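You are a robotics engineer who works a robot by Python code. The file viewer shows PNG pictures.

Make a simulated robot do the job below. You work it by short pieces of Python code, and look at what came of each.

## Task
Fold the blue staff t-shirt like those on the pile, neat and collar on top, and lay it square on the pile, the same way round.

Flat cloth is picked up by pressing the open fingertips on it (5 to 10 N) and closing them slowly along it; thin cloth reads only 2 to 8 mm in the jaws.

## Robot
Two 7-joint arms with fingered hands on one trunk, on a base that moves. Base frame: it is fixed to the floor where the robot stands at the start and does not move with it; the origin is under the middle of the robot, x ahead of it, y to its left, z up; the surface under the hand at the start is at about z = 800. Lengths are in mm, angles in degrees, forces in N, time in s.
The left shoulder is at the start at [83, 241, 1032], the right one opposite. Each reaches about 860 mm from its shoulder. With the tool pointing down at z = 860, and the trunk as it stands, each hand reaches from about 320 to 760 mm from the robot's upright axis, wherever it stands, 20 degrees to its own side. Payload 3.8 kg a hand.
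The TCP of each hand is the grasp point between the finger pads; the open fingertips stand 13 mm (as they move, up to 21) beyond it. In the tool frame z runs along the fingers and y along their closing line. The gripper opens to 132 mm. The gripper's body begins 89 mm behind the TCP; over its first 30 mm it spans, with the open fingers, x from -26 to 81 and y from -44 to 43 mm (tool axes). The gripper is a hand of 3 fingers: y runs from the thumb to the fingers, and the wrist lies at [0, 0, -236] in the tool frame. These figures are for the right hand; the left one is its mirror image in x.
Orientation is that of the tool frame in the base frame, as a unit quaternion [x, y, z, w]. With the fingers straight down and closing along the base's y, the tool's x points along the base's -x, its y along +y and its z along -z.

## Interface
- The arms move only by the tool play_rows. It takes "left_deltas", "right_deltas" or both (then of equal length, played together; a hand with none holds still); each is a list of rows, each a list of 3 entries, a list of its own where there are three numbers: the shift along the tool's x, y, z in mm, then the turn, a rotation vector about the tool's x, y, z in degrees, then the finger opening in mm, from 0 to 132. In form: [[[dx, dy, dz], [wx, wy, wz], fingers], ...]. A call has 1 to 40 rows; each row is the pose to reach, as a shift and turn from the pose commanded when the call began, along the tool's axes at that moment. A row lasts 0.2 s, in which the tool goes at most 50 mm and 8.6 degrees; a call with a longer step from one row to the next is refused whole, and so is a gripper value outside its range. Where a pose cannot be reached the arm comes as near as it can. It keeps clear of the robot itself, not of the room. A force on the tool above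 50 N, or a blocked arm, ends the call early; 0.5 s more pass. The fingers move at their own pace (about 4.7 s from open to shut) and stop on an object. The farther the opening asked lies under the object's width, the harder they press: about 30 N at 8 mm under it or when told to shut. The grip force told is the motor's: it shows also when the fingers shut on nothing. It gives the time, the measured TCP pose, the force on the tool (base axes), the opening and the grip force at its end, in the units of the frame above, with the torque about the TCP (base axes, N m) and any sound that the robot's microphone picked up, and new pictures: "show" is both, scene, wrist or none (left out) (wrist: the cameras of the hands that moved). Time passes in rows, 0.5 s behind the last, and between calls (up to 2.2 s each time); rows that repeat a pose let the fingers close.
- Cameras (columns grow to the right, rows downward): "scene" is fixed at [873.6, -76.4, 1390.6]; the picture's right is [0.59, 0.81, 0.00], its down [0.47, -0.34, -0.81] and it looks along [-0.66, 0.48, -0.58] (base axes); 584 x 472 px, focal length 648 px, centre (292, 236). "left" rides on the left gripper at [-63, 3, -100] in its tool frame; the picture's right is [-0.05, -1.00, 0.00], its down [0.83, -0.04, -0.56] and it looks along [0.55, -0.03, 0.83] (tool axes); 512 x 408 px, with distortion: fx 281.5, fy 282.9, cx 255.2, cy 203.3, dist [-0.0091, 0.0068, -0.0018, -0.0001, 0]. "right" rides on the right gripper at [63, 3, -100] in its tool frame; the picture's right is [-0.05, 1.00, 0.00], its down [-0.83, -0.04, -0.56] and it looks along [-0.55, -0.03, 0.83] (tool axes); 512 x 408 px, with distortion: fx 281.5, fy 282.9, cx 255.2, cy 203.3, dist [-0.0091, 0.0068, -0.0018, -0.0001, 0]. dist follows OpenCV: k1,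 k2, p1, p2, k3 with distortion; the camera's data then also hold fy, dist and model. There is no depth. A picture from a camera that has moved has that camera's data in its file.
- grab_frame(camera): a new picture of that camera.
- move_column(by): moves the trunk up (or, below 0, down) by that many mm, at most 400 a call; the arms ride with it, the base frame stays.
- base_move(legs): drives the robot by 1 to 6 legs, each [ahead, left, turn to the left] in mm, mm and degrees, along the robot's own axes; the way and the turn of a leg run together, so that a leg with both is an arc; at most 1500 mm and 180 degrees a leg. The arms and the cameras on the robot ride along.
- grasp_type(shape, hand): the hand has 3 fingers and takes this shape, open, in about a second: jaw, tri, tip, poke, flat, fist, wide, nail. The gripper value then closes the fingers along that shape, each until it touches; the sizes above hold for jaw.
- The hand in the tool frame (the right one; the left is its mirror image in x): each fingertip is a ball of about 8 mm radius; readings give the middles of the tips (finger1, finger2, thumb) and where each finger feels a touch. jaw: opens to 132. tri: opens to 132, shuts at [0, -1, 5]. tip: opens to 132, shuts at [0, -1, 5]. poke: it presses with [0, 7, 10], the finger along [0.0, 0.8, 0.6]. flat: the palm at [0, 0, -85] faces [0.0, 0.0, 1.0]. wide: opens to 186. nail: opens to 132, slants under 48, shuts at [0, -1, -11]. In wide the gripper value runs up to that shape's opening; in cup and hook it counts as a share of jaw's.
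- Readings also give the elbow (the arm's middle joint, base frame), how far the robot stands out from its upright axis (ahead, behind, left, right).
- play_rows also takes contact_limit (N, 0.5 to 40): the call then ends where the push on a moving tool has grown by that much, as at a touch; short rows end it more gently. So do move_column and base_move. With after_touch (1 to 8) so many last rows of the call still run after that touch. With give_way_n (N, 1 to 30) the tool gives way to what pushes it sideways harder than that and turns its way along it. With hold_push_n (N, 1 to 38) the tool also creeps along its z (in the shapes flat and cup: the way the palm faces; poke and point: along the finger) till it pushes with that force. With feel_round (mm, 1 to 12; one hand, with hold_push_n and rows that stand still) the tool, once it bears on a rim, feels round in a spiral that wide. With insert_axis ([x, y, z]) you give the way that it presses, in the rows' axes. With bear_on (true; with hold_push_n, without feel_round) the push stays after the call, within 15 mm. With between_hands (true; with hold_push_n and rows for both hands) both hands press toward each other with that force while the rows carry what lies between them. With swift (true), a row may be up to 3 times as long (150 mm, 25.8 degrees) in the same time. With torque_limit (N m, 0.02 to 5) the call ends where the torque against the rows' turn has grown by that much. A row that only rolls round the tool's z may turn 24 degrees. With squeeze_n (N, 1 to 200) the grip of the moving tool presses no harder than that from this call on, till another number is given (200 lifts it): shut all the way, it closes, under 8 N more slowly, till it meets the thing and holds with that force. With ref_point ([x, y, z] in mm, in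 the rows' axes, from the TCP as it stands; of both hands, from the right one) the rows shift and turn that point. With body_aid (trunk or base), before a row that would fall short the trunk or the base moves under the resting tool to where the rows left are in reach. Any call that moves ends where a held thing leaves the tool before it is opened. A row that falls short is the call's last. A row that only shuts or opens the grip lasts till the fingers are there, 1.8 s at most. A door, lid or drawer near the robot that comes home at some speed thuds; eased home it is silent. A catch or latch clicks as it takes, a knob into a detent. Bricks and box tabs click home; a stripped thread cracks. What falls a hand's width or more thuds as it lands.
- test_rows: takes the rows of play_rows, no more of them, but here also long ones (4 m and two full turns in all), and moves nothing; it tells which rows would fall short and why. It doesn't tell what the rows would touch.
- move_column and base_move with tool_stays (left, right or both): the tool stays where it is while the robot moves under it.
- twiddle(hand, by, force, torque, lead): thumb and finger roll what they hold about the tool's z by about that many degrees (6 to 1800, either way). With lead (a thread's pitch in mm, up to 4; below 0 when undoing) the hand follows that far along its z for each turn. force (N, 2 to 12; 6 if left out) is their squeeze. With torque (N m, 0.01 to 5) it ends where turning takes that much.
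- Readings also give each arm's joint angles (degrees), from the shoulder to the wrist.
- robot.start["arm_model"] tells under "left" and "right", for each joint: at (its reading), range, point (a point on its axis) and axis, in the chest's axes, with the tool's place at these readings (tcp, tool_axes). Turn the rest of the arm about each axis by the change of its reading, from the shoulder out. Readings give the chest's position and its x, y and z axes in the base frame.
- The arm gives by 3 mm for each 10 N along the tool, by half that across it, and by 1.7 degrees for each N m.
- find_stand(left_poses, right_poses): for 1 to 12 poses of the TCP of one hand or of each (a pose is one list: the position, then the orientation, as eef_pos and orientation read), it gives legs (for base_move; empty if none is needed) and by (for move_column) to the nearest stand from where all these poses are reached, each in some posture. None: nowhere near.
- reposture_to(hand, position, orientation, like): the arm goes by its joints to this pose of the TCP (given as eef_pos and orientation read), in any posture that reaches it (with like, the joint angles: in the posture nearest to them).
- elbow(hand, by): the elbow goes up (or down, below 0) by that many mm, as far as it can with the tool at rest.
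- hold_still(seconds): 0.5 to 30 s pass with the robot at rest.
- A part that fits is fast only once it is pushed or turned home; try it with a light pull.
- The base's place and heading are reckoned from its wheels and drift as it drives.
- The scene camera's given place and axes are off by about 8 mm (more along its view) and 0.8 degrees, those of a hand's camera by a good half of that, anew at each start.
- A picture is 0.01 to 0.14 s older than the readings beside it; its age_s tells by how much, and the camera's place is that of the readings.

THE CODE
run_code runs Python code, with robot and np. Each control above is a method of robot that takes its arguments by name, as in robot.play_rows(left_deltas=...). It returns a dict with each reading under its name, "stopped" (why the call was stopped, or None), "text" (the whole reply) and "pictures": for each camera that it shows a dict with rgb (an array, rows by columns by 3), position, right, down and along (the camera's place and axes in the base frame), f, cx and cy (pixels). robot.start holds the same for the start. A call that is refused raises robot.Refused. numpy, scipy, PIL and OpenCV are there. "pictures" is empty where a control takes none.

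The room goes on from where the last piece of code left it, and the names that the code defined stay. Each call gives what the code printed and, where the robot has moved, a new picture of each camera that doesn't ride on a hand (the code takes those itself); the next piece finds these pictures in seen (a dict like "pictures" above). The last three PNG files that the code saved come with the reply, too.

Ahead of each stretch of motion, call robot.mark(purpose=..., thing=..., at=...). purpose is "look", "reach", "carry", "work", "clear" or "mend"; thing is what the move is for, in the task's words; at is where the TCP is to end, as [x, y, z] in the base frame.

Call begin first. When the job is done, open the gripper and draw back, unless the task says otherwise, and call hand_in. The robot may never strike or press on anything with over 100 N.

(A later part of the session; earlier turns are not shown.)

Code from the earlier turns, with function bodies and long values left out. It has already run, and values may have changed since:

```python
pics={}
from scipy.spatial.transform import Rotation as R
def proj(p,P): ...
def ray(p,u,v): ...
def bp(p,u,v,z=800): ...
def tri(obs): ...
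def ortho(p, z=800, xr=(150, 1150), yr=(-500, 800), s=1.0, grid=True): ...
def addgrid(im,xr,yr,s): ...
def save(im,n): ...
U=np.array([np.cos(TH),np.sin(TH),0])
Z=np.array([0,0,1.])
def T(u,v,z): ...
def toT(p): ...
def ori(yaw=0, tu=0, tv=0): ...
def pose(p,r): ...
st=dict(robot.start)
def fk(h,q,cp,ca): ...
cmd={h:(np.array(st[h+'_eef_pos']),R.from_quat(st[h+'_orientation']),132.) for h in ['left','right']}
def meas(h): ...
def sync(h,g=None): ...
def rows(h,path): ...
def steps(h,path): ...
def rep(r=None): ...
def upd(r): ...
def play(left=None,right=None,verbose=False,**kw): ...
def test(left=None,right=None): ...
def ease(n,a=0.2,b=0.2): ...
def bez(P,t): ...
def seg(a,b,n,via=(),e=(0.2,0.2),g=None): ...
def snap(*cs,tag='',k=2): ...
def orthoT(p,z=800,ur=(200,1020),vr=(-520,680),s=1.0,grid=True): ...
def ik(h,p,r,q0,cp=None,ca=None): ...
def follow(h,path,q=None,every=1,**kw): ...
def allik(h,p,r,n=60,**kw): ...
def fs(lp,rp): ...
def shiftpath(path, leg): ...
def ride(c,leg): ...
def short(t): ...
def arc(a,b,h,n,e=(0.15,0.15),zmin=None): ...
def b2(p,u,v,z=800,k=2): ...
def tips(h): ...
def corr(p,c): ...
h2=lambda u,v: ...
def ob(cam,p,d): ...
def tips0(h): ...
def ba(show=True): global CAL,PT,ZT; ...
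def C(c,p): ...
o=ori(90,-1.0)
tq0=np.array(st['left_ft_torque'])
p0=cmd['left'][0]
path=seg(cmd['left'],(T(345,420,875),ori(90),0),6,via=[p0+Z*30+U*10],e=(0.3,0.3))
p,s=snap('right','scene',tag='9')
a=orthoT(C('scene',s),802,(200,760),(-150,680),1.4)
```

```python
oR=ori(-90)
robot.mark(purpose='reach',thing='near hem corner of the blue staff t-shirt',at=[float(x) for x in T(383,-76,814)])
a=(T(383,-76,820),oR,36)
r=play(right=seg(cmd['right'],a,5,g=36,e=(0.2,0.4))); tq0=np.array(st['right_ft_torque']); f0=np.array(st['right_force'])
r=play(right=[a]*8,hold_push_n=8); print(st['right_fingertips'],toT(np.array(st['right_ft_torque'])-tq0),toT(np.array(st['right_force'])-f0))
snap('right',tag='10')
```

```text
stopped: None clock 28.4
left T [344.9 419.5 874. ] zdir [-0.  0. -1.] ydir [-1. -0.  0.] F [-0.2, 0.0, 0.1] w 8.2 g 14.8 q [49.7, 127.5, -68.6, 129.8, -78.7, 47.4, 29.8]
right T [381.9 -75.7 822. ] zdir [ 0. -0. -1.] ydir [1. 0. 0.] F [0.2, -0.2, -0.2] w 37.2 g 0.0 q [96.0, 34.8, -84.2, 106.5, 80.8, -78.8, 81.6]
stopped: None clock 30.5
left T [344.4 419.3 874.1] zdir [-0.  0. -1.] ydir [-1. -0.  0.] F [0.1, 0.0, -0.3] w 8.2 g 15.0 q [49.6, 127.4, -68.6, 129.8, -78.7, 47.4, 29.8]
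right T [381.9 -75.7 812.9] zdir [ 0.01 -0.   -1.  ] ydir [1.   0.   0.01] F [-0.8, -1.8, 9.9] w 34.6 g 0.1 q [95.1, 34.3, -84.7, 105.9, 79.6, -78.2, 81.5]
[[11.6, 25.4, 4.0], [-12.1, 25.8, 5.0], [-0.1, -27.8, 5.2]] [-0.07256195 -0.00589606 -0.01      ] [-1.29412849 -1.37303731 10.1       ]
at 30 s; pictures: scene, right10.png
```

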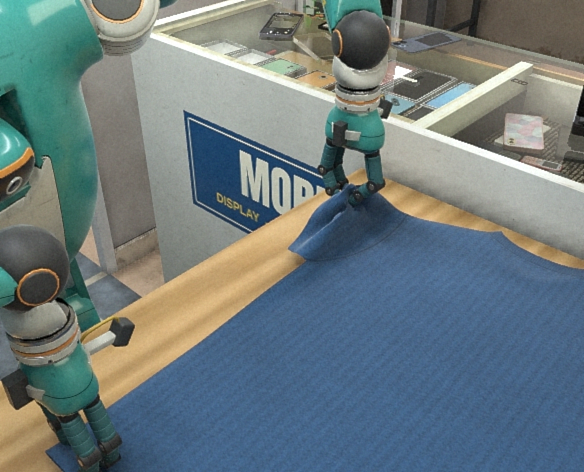

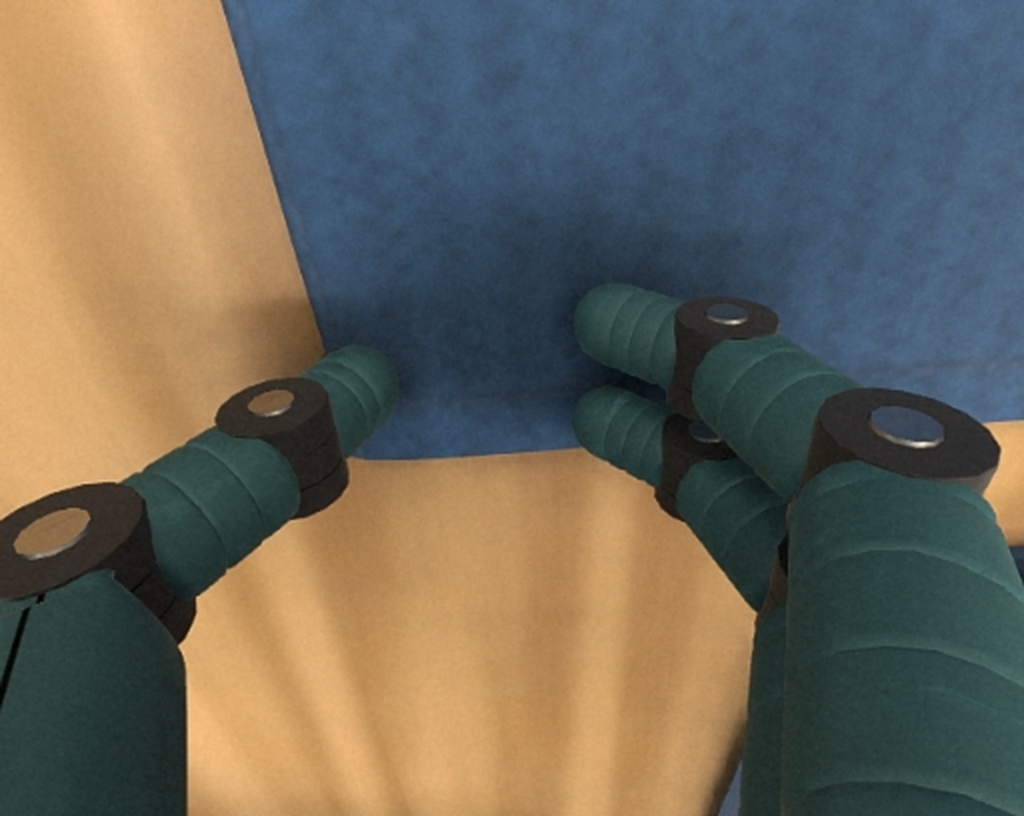

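```python
p0=cmd['right'][0]
path=[(p0+U*(36-g)/2*0.95,oR,g) for g in (32,28,24,20,16,12,8,4,0)]
robot.mark(purpose='work',thing='pinch the near hem corner of the blue staff t-shirt',at=[float(x) for x in path[-1][0]])
r=play(right=path,hold_push_n=8,squeeze_n=15); print(st['right_fingertips'],toT(np.array(st['right_ft_torque'])-tq0))
snap('right',tag='11')
```

```text
stopped: None clock 32.6
left T [344.5 419.4 874.2] zdir [-0.  0. -1.] ydir [-1. -0.  0.] F [-0.2, 0.0, 0.0] w 8.2 g 15.0 q [49.6, 127.5, -68.6, 129.8, -78.7, 47.4, 29.8]
right T [397.6 -75.4 810.4] zdir [ 0.  0. -1.] ydir [1. 0. 0.] F [-2.9, -0.8, 8.0] w 9.4 g 14.6 q [95.0, 33.4, -84.4, 102.0, 80.4, -78.0, 78.3]
[[12.9, 8.0, 3.2], [-12.0, 8.2, 2.7], [0.1, -7.4, 1.4]] [-0.07057597 -0.1490605  -0.01      ]
at 33 s; pictures: scene, right11.png
```

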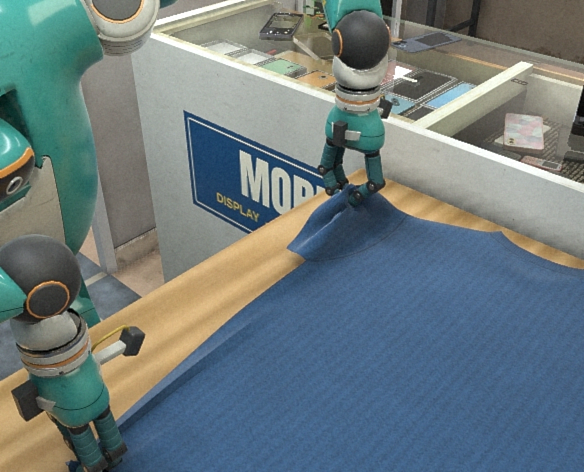

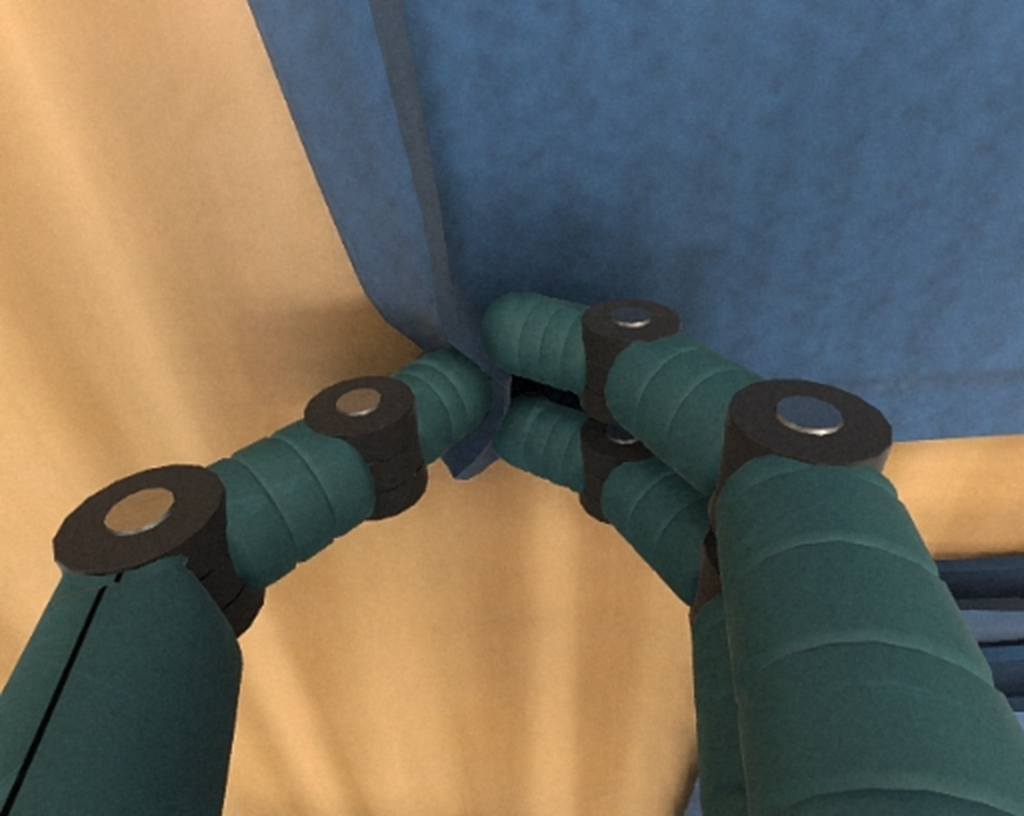

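```python
def spl(pts,rots,n,g,e=(0.15,0.2),ts=None):
    from scipy.interpolate import CubicSpline, PchipInterpolator
    pts=np.array(pts); ts=np.linspace(0,1,len(pts)) if ts is None else np.array(ts)
    cs=CubicSpline(ts,pts,bc_type='natural'); r0=rots[0]
    rv=PchipInterpolator(ts,np.array([(r*r0.inv()).as_rotvec() for r in rots]))
    gs=np.broadcast_to(g,len(pts))
    return [(cs(min(t,1)),R.from_rotvec(rv(min(t,1)))*r0,float(np.interp(t,ts,gs))) for t in ease(n,*e)]
pl=spl([cmd['left'][0],T(385,421,908),T(450,422,925),T(525,422,895),T(578,422,840)],[cmd['left'][1],ori(90),ori(90,-5),ori(90,-16),ori(90,-25)],16,0)
pr=spl([cmd['right'][0],T(415,-75,838),T(452,-76,854),T(485,-76,848),T(504,-77,833)],[cmd['right'][1],ori(-90),ori(-90,-8),ori(-90,-24),ori(-90,-35)],16,0)
r=test(left=pl,right=pr)
if 'fall short' not in r['text']:
    robot.mark(purpose='work',thing='fold the near side of the blue staff t-shirt',at=[float(x) for x in pr[-1][0]])
    r=play(left=pl,right=pr)
    snap('left','right','scene',tag='12')
```

```text
L steps (np.float64(25.2), np.float64(3.7))
R steps (np.float64(12.7), np.float64(5.4))
right hand would fall short: row 13, 14, 15, 16 (row 13: the arm is stretched; short by 9.0 mm and 4.0 degrees; the last pose is in reach with the trunk moved by -100.0 mm; with body_aid the robot looks for a place from which the rows are in reach)
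left fingertips at the last pose, as now bent (base frame): [[471.0, 537.0, 840.0], [477.0, 513.0, 839.0], [489.0, 528.0, 836.0]]
right fingertips at the last pose, as now bent (base frame): [[513.0, 35.0, 822.0], [518.0, 12.0, 822.0], [504.0, 21.0, 833.0]]
at 33 s; pictures: scene
```

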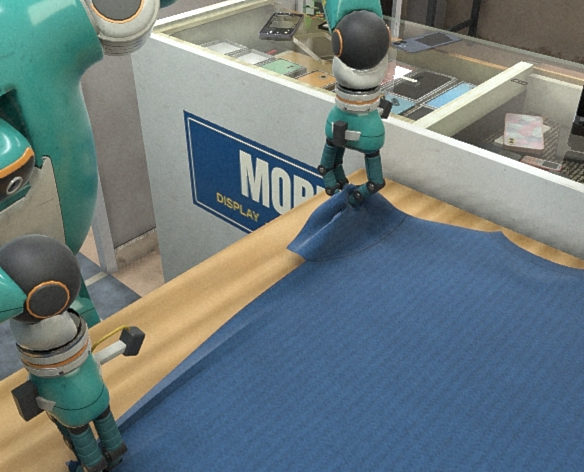

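```python
pl=spl([cmd['left'][0],T(385,421,908),T(450,422,925),T(525,422,895),T(578,422,840)],[cmd['left'][1],ori(90),ori(90,-4),ori(90,-13),ori(90,-20)],16,0)
pr=spl([cmd['right'][0],T(415,-75,838),T(452,-76,854),T(485,-76,848),T(504,-77,833)],[cmd['right'][1],ori(-90),ori(-90,-5),ori(-90,-14),ori(-90,-20)],16,0)
r=test(left=pl,right=pr)
if 'fall short' not in r['text']:
    robot.mark(purpose='work',thing='fold the near side of the blue staff t-shirt',at=[float(x) for x in pr[-1][0]])
    r=play(left=pl,right=pr)
    snap('left','right','scene',tag='12')
```

```text
L steps (np.float64(25.2), np.float64(3.0))
R steps (np.float64(12.7), np.float64(3.0))
every row is in reach
left fingertips at the last pose, as now bent (base frame): [[471.0, 537.0, 839.0], [477.0, 513.0, 838.0], [489.0, 528.0, 836.0]]
right fingertips at the last pose, as now bent (base frame): [[515.0, 35.0, 823.0], [520.0, 12.0, 823.0], [503.0, 21.0, 831.0]]
stopped: None clock 36.2
left T [578.1 421.7 839.6] zdir [-0.34 -0.   -0.94] ydir [-0.94  0.    0.34] F [0.2, -0.2, -0.2] w 4.8 g 15.2 q [74.7, 66.9, -60.5, 43.1, -89.1, 100.8, 3.0]
right T [505.5 -77.8 828.9] zdir [-0.34  0.   -0.94] ydir [ 0.94 -0.   -0.34] F [-0.5, 0.7, -0.5] w 6.7 g 14.7 q [99.6, 9.9, -78.6, 35.5, 99.3, -96.6, 34.5]
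at 36 s; pictures: scene, left12.png, right12.png, scene12.png
```

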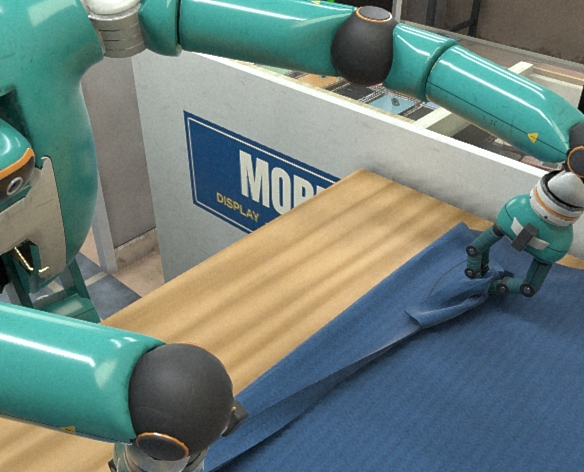

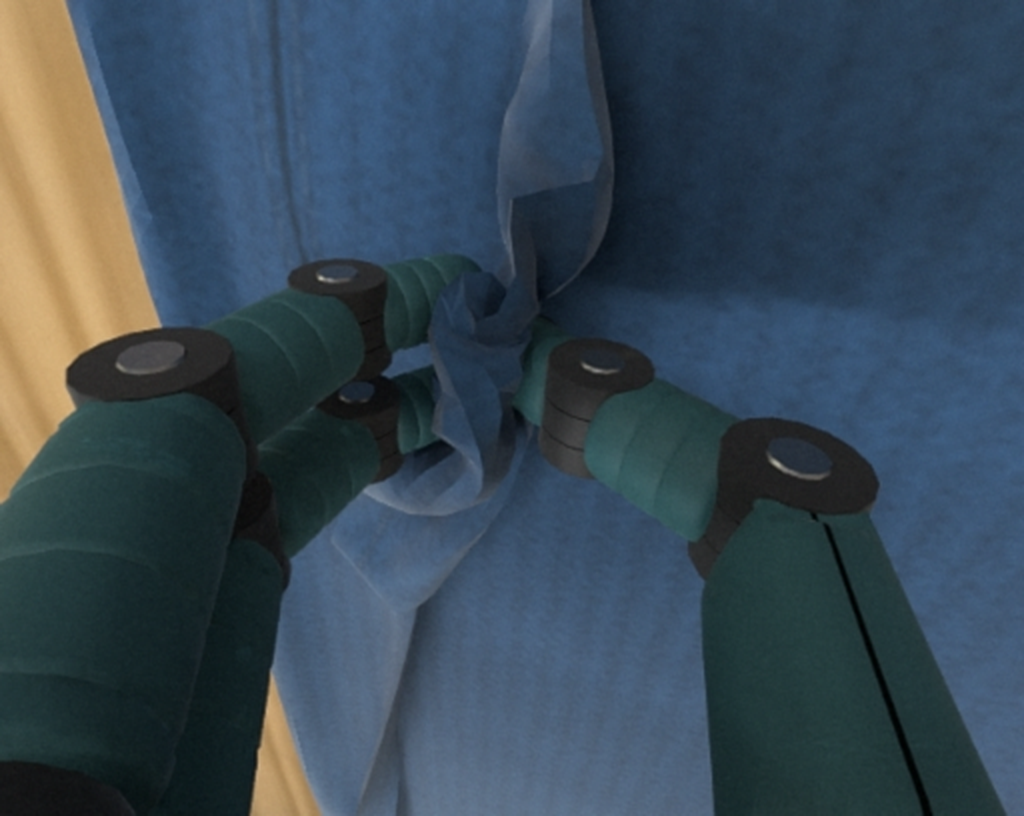

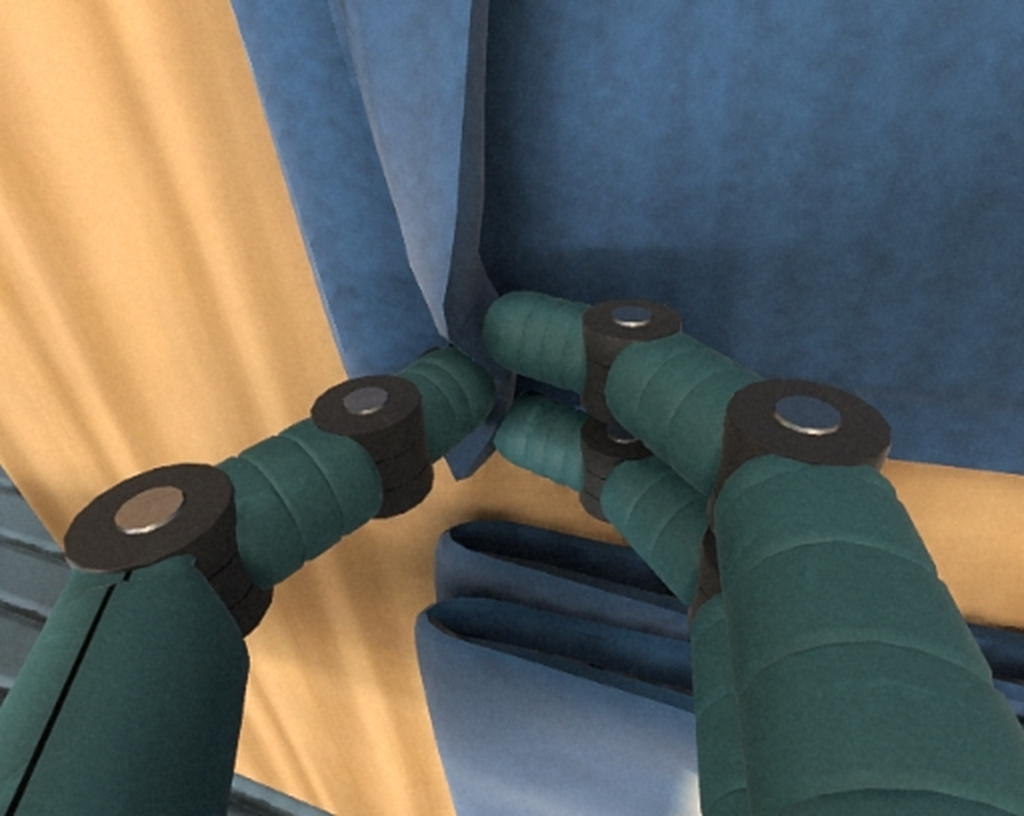

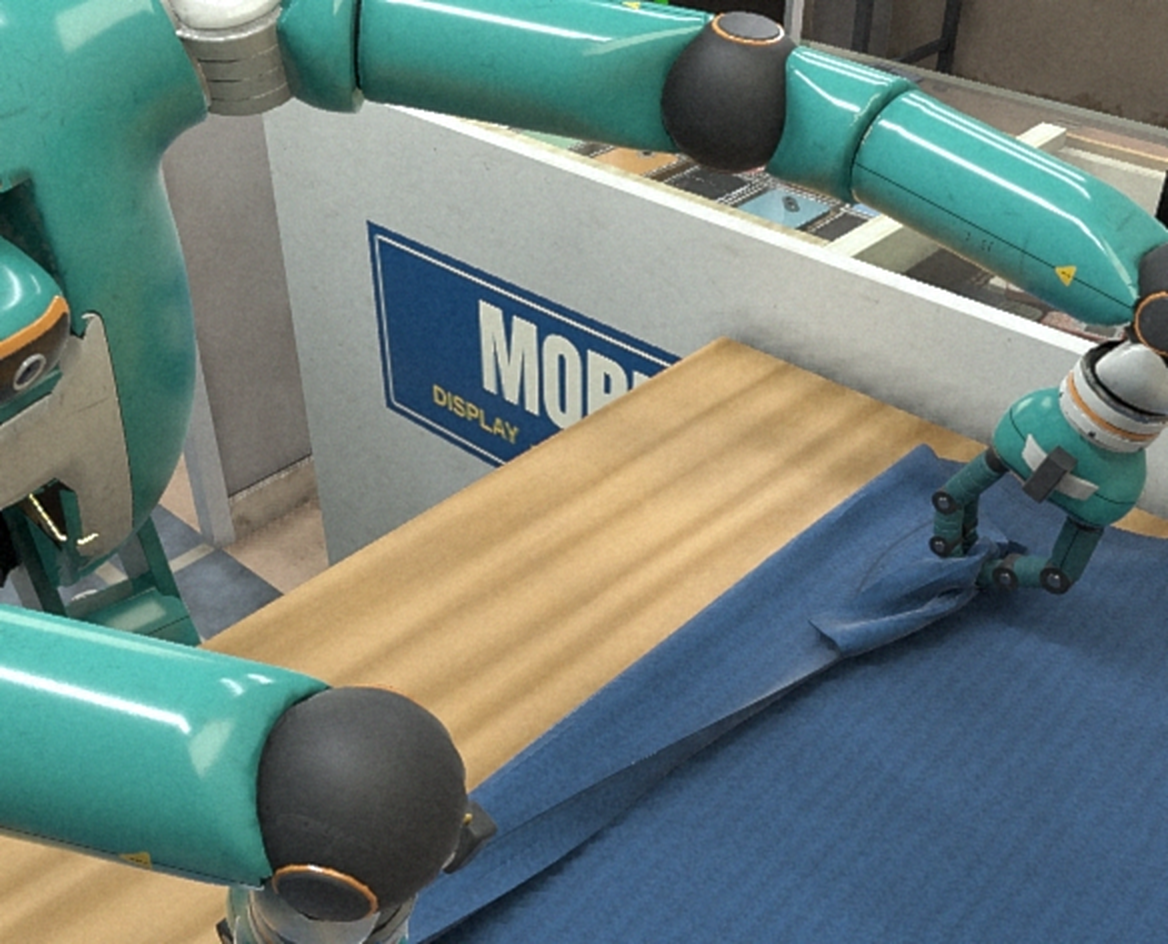

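```python
save(orthoT(C('scene',pics['scene12']),806,(350,760),(-150,680),1.4),'a.png')
save(np.hstack([orthoT(C('left',pics['left12']),806,(380,700),(100,600),1.5),orthoT(C('right',pics['right12']),806,(380,700),(-300,100),1.5)]),'b.png')
```

```text
at 36 s; pictures: a.png, b.png
```

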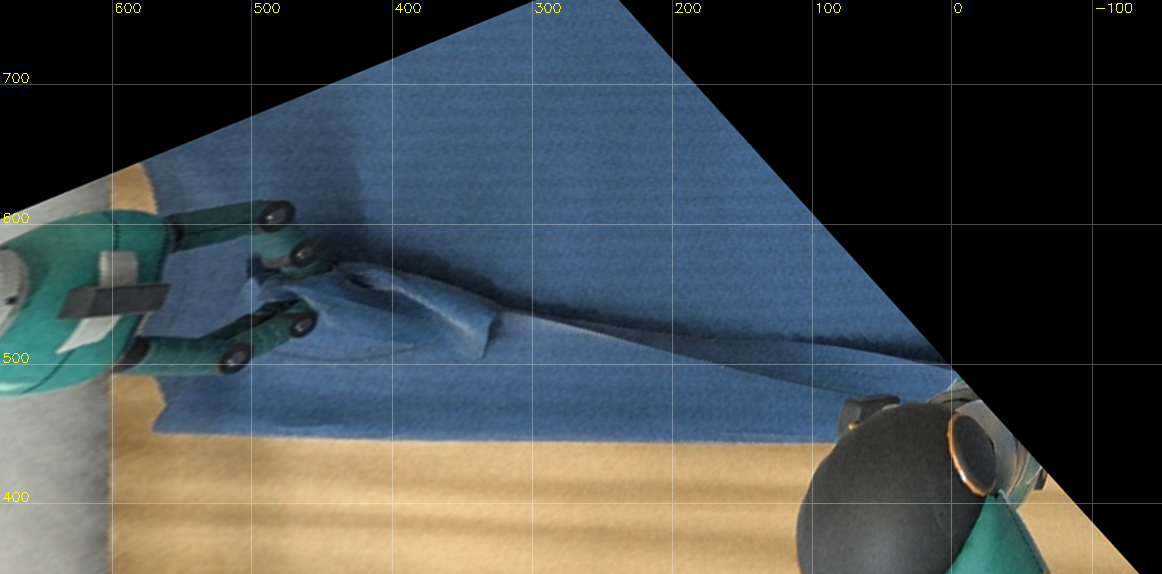

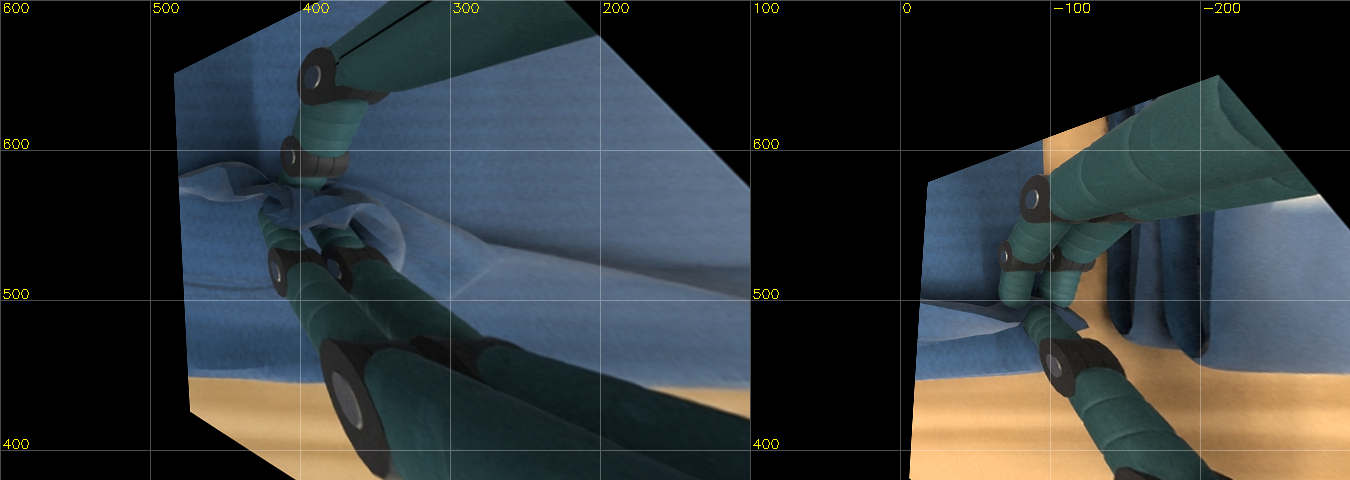

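```python
pl=seg(cmd['left'],(T(592,422,832),ori(90,-14),36),6,g=36)
pr=seg(cmd['right'],(T(524,-77,830),ori(-90,-13),36),6,g=36)
robot.mark(purpose='work',thing='lay down the near flap of the blue staff t-shirt',at=[float(x) for x in pr[-1][0]])
r=play(left=pl,right=pr)
snap('left','right','scene',tag='13')
```

```text
stopped: None clock 37.9
left T [592.3 421.5 831.1] zdir [-0.24  0.   -0.97] ydir [-0.97  0.    0.24] F [-0.3, 0.0, 0.0] w 35.3 g 0.0 q [72.5, 69.1, -59.1, 48.1, -89.3, 94.6, 5.3]
right T [524.8 -78.3 826.1] zdir [-0.23 -0.   -0.97] ydir [ 0.97 -0.   -0.23] F [-0.1, 0.0, -0.6] w 36.1 g 0.1 q [99.7, 12.3, -78.8, 40.8, 96.1, -91.2, 37.2]
at 38 s; pictures: scene, left13.png, right13.png, scene13.png
```

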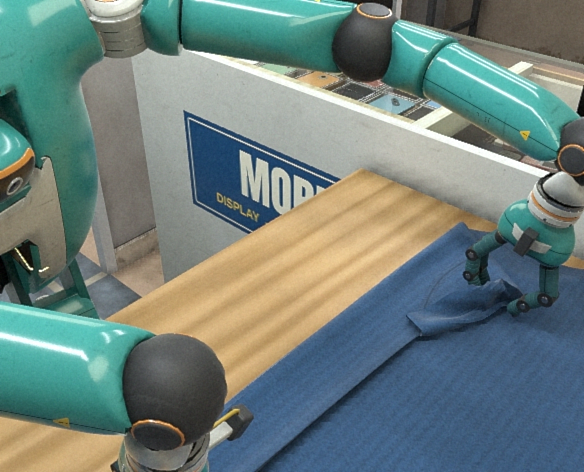

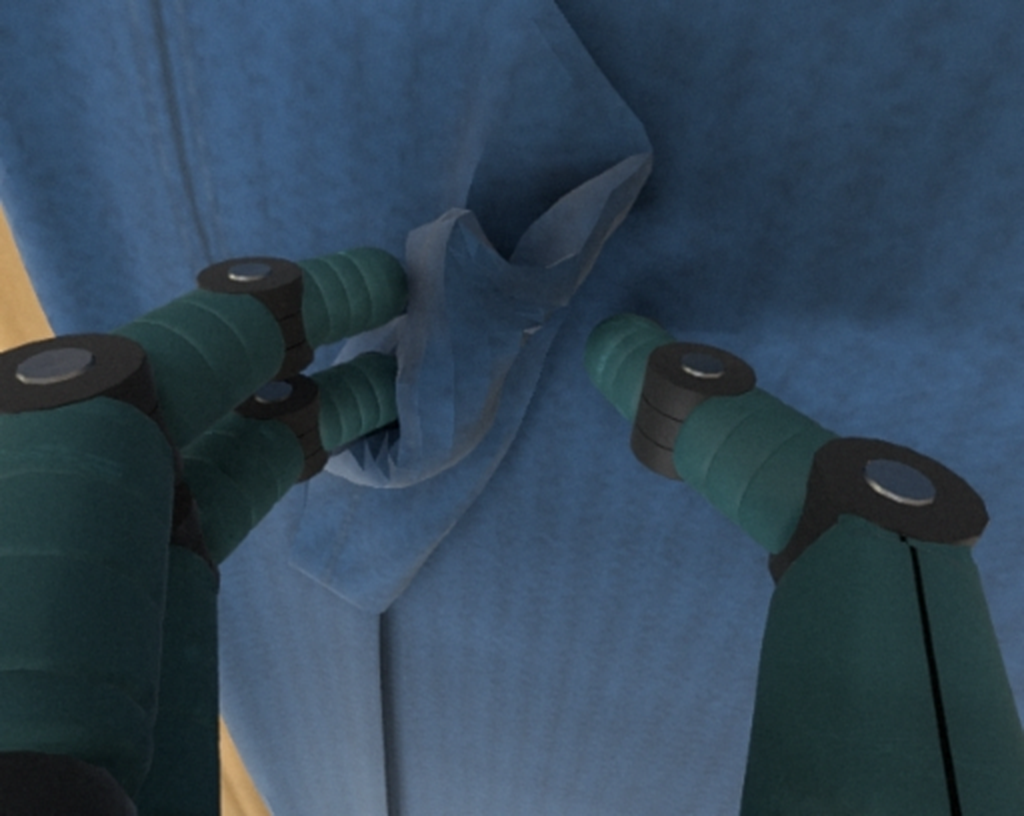

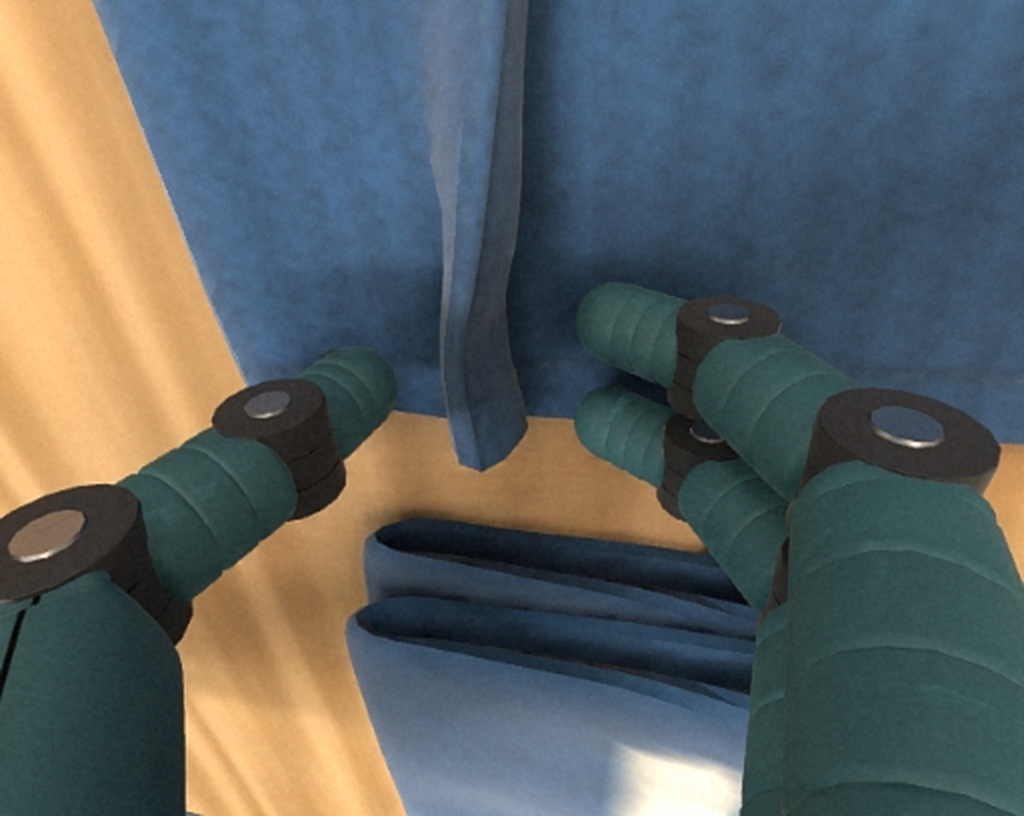

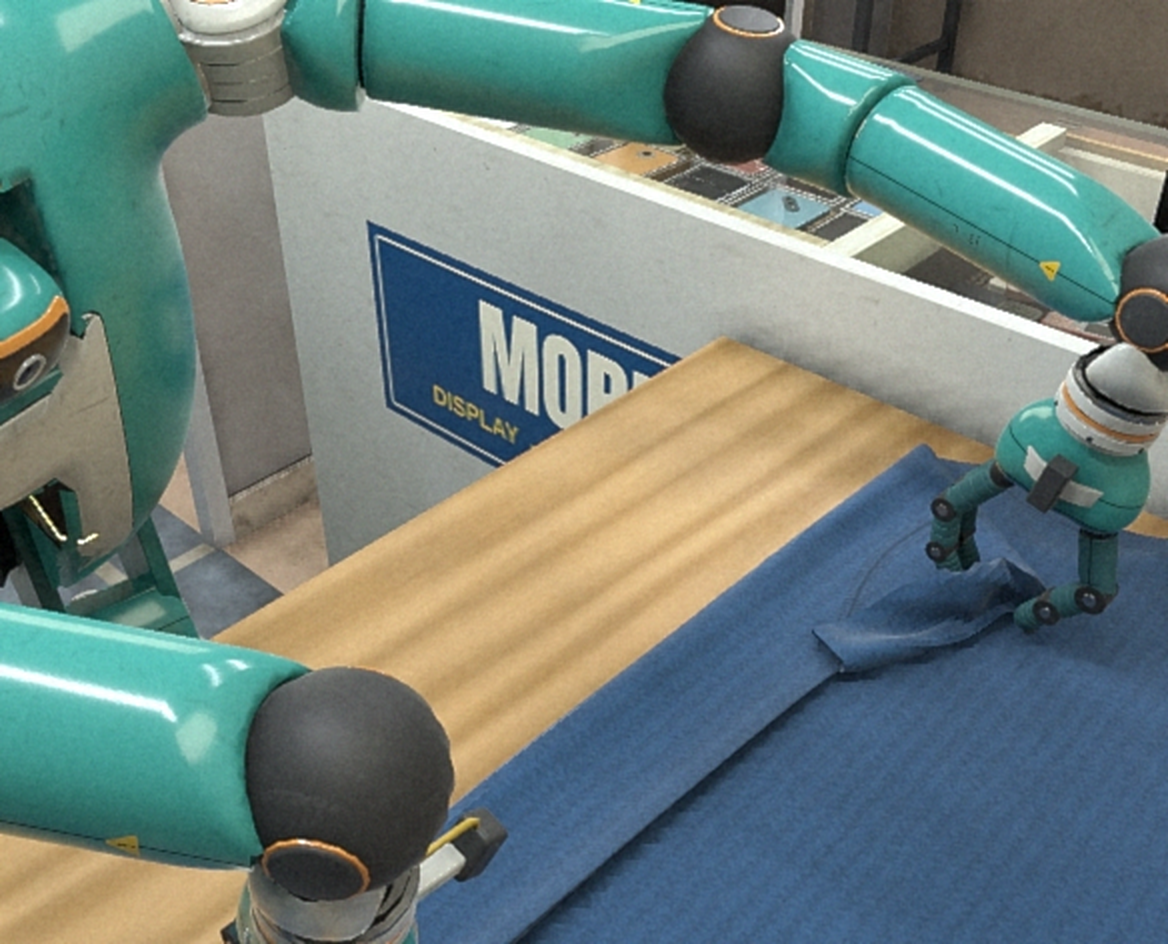

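```python
pl=spl([cmd['left'][0],T(635,421,825),T(680,420,826)],[cmd['left'][1],ori(90,-2),ori(90,8)],9,36)
pr=spl([cmd['right'][0],T(555,-76,824),T(590,-75,824)],[cmd['right'][1],ori(-90,-2),ori(-90,6)],9,36)
r=test(left=pl,right=pr)
if 'fall short' not in r['text']:
    robot.mark(purpose='work',thing='smooth the near flap of the blue staff t-shirt',at=[float(x) for x in pr[-1][0]])
    r=play(left=pl,right=pr)
    snap('left','right','scene',tag='14')
```

```text
L steps (np.float64(12.1), np.float64(3.4))
R steps (np.float64(9.5), np.float64(3.2))
every row is in reach
left fingertips at the last pose, as now bent (base frame): [[558.0, 552.0, 817.0], [562.0, 528.0, 817.0], [611.0, 550.0, 825.0]]
right fingertips at the last pose, as now bent (base frame): [[619.0, 58.0, 816.0], [623.0, 34.0, 817.0], [569.0, 36.0, 813.0]]
stopped: None clock 40.0
left T [680.1 419.3 825.2] zdir [ 0.14  0.   -0.99] ydir [-0.99  0.   -0.14] F [-0.2, 0.0, 0.6] w 35.3 g 0.0 q [70.6, 69.1, -55.7, 49.9, -93.9, 73.5, 6.9]
right T [591.4 -77.1 819.1] zdir [ 0.1  -0.   -0.99] ydir [ 0.99 -0.    0.1 ] F [-0.3, -0.3, -0.3] w 36.1 g 0.0 q [100.3, 15.4, -82.7, 48.0, 86.7, -74.3, 43.1]
at 41 s; pictures: scene, left14.png, right14.png, scene14.png
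```

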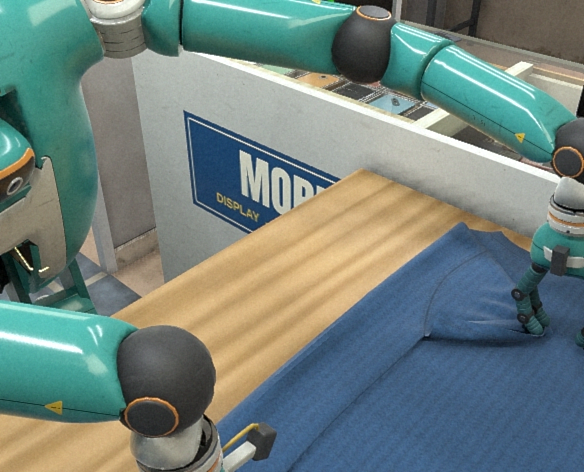

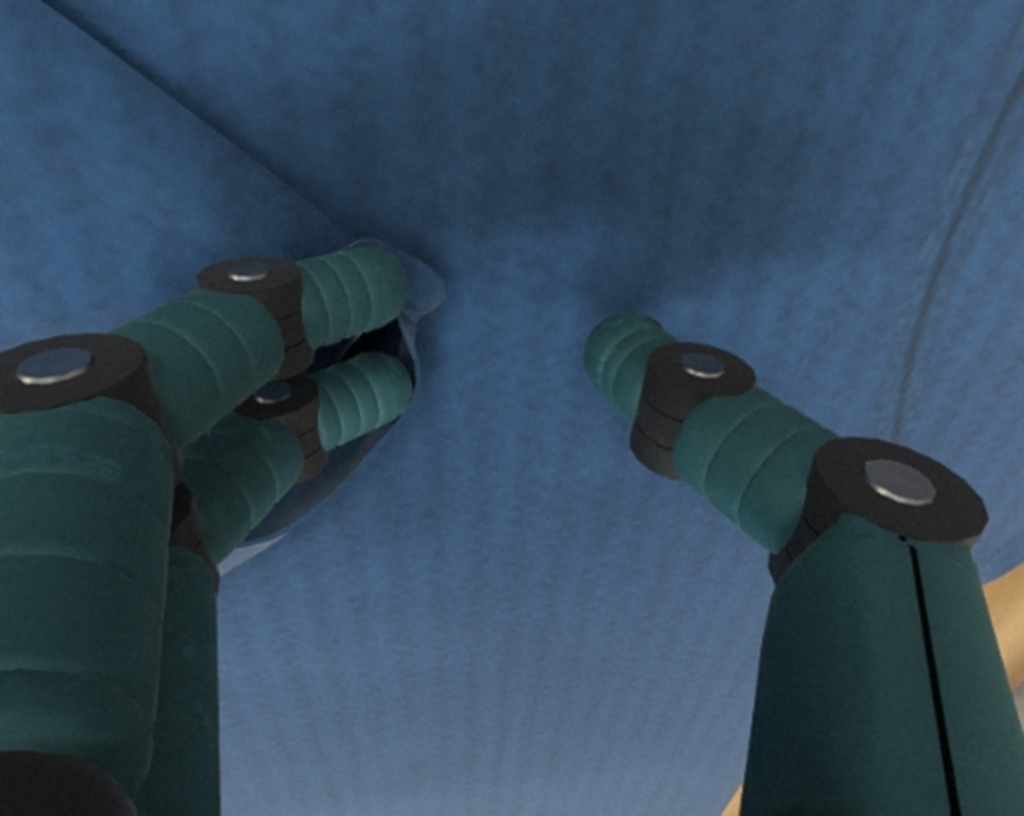

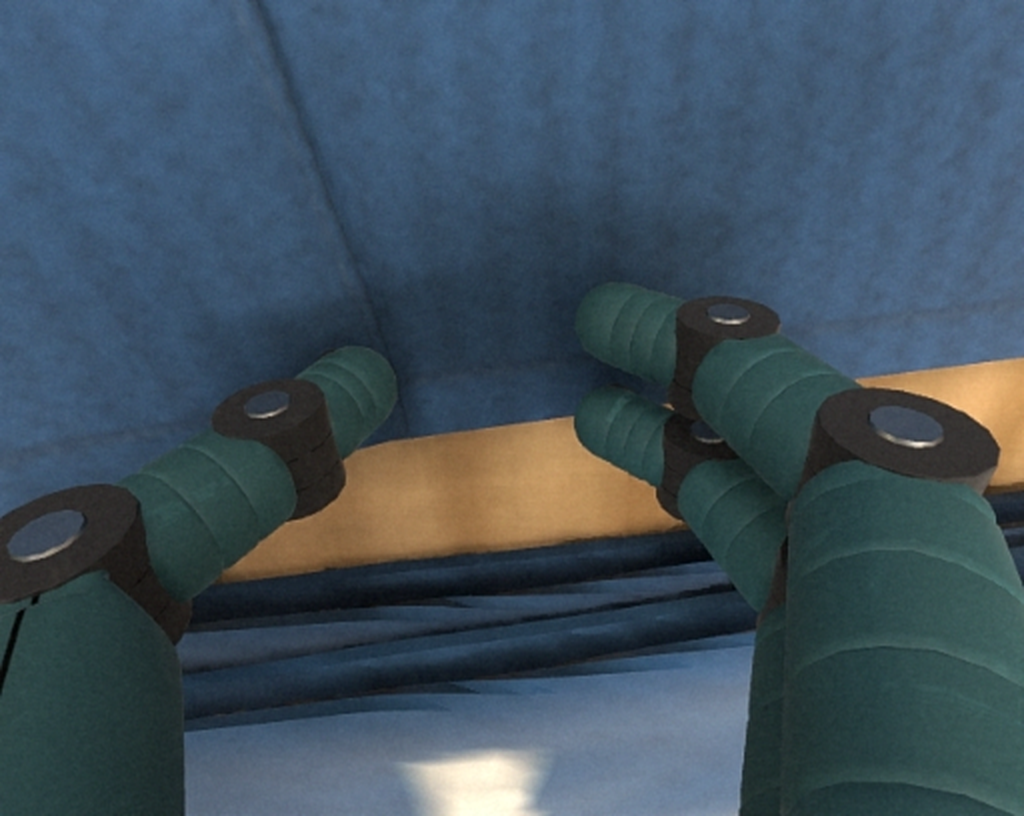

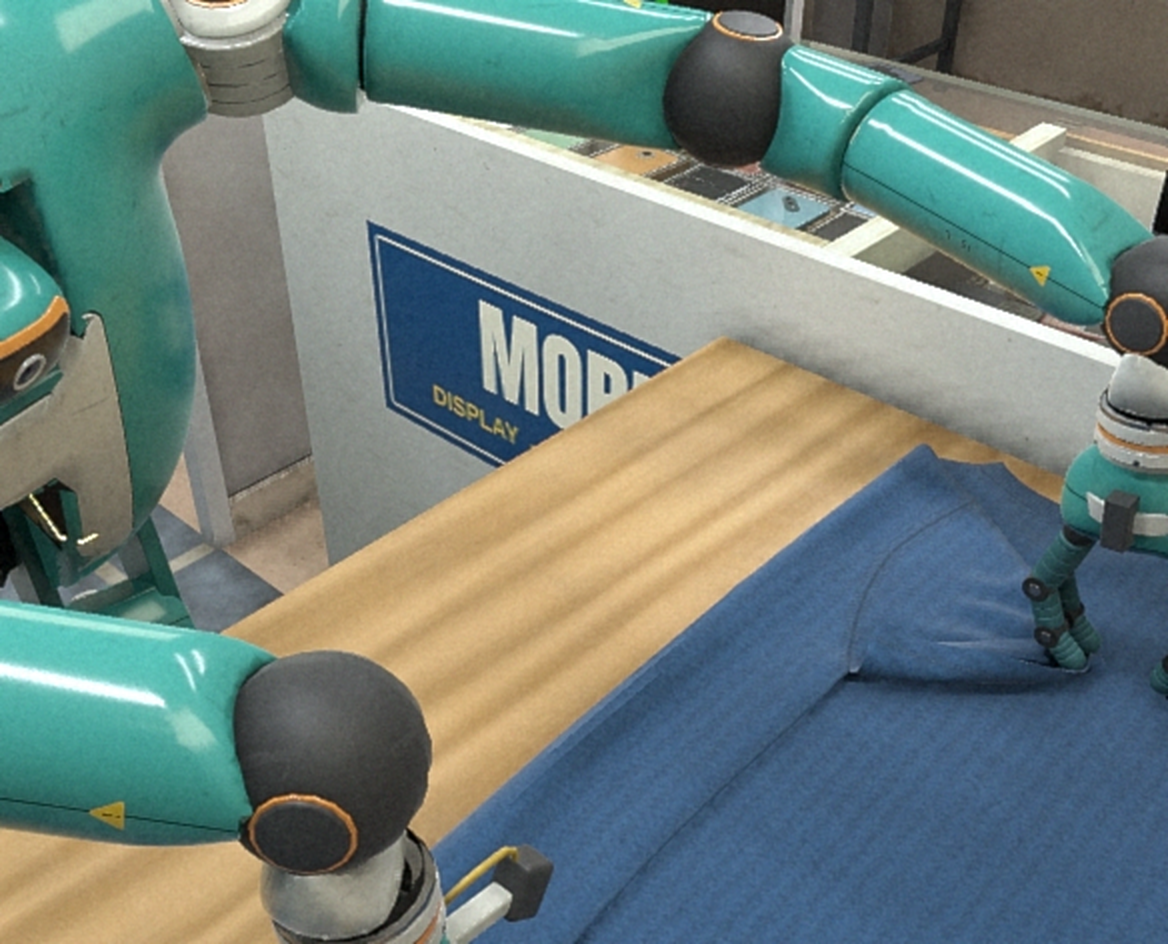

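```python
pl=seg(cmd['left'],(T(700,420,960),ori(90,10),36),7,via=[T(690,420,880)])
pr=seg(cmd['right'],(T(610,-75,960),ori(-90,12),36),7,via=[T(597,-75,880)])
r=test(left=pl,right=pr)
if 'fall short' not in r['text']:
    robot.mark(purpose='clear',thing='blue staff t-shirt',at=[float(x) for x in pr[-1][0]])
    r=play(left=pl,right=pr)
    l,rr,s=snap('left','right','scene',tag='15')
    save(orthoT(C('scene',s),804,(350,760),(-150,680),1.4),'a.png')
    save(np.hstack([orthoT(C('left',l),803,(380,1020),(-100,620),1.2),orthoT(C('right',rr),803,(380,1020),(-500,100),1.2)]),'b.png')
```

```text
L steps (np.float64(26.9), np.float64(0.4))
R steps (np.float64(27.1), np.float64(1.1))
every row is in reach
left fingertips at the last pose, as now bent (base frame): [[577.0, 555.0, 950.0], [582.0, 532.0, 950.0], [631.0, 554.0, 960.0]]
right fingertips at the last pose, as now bent (base frame): [[639.0, 62.0, 955.0], [644.0, 38.0, 956.0], [590.0, 40.0, 946.0]]
stopped: None clock 42.6
left T [699.5 419.8 958.8] zdir [ 0.17  0.   -0.99] ydir [-0.99 -0.   -0.17] F [0.0, 0.0, 0.2] w 35.3 g 0.0 q [84.4, 72.3, -54.8, 46.9, -95.1, 86.4, 5.1]
right T [612.1 -76.5 955.5] zdir [ 0.21 -0.   -0.98] ydir [ 0.98 -0.    0.21] F [-0.2, -0.5, 0.0] w 36.1 g 0.0 q [111.2, 21.9, -78.5, 55.1, 88.3, -80.8, 46.0]
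at 43 s; pictures: scene, scene15.png, a.png, b.png
```

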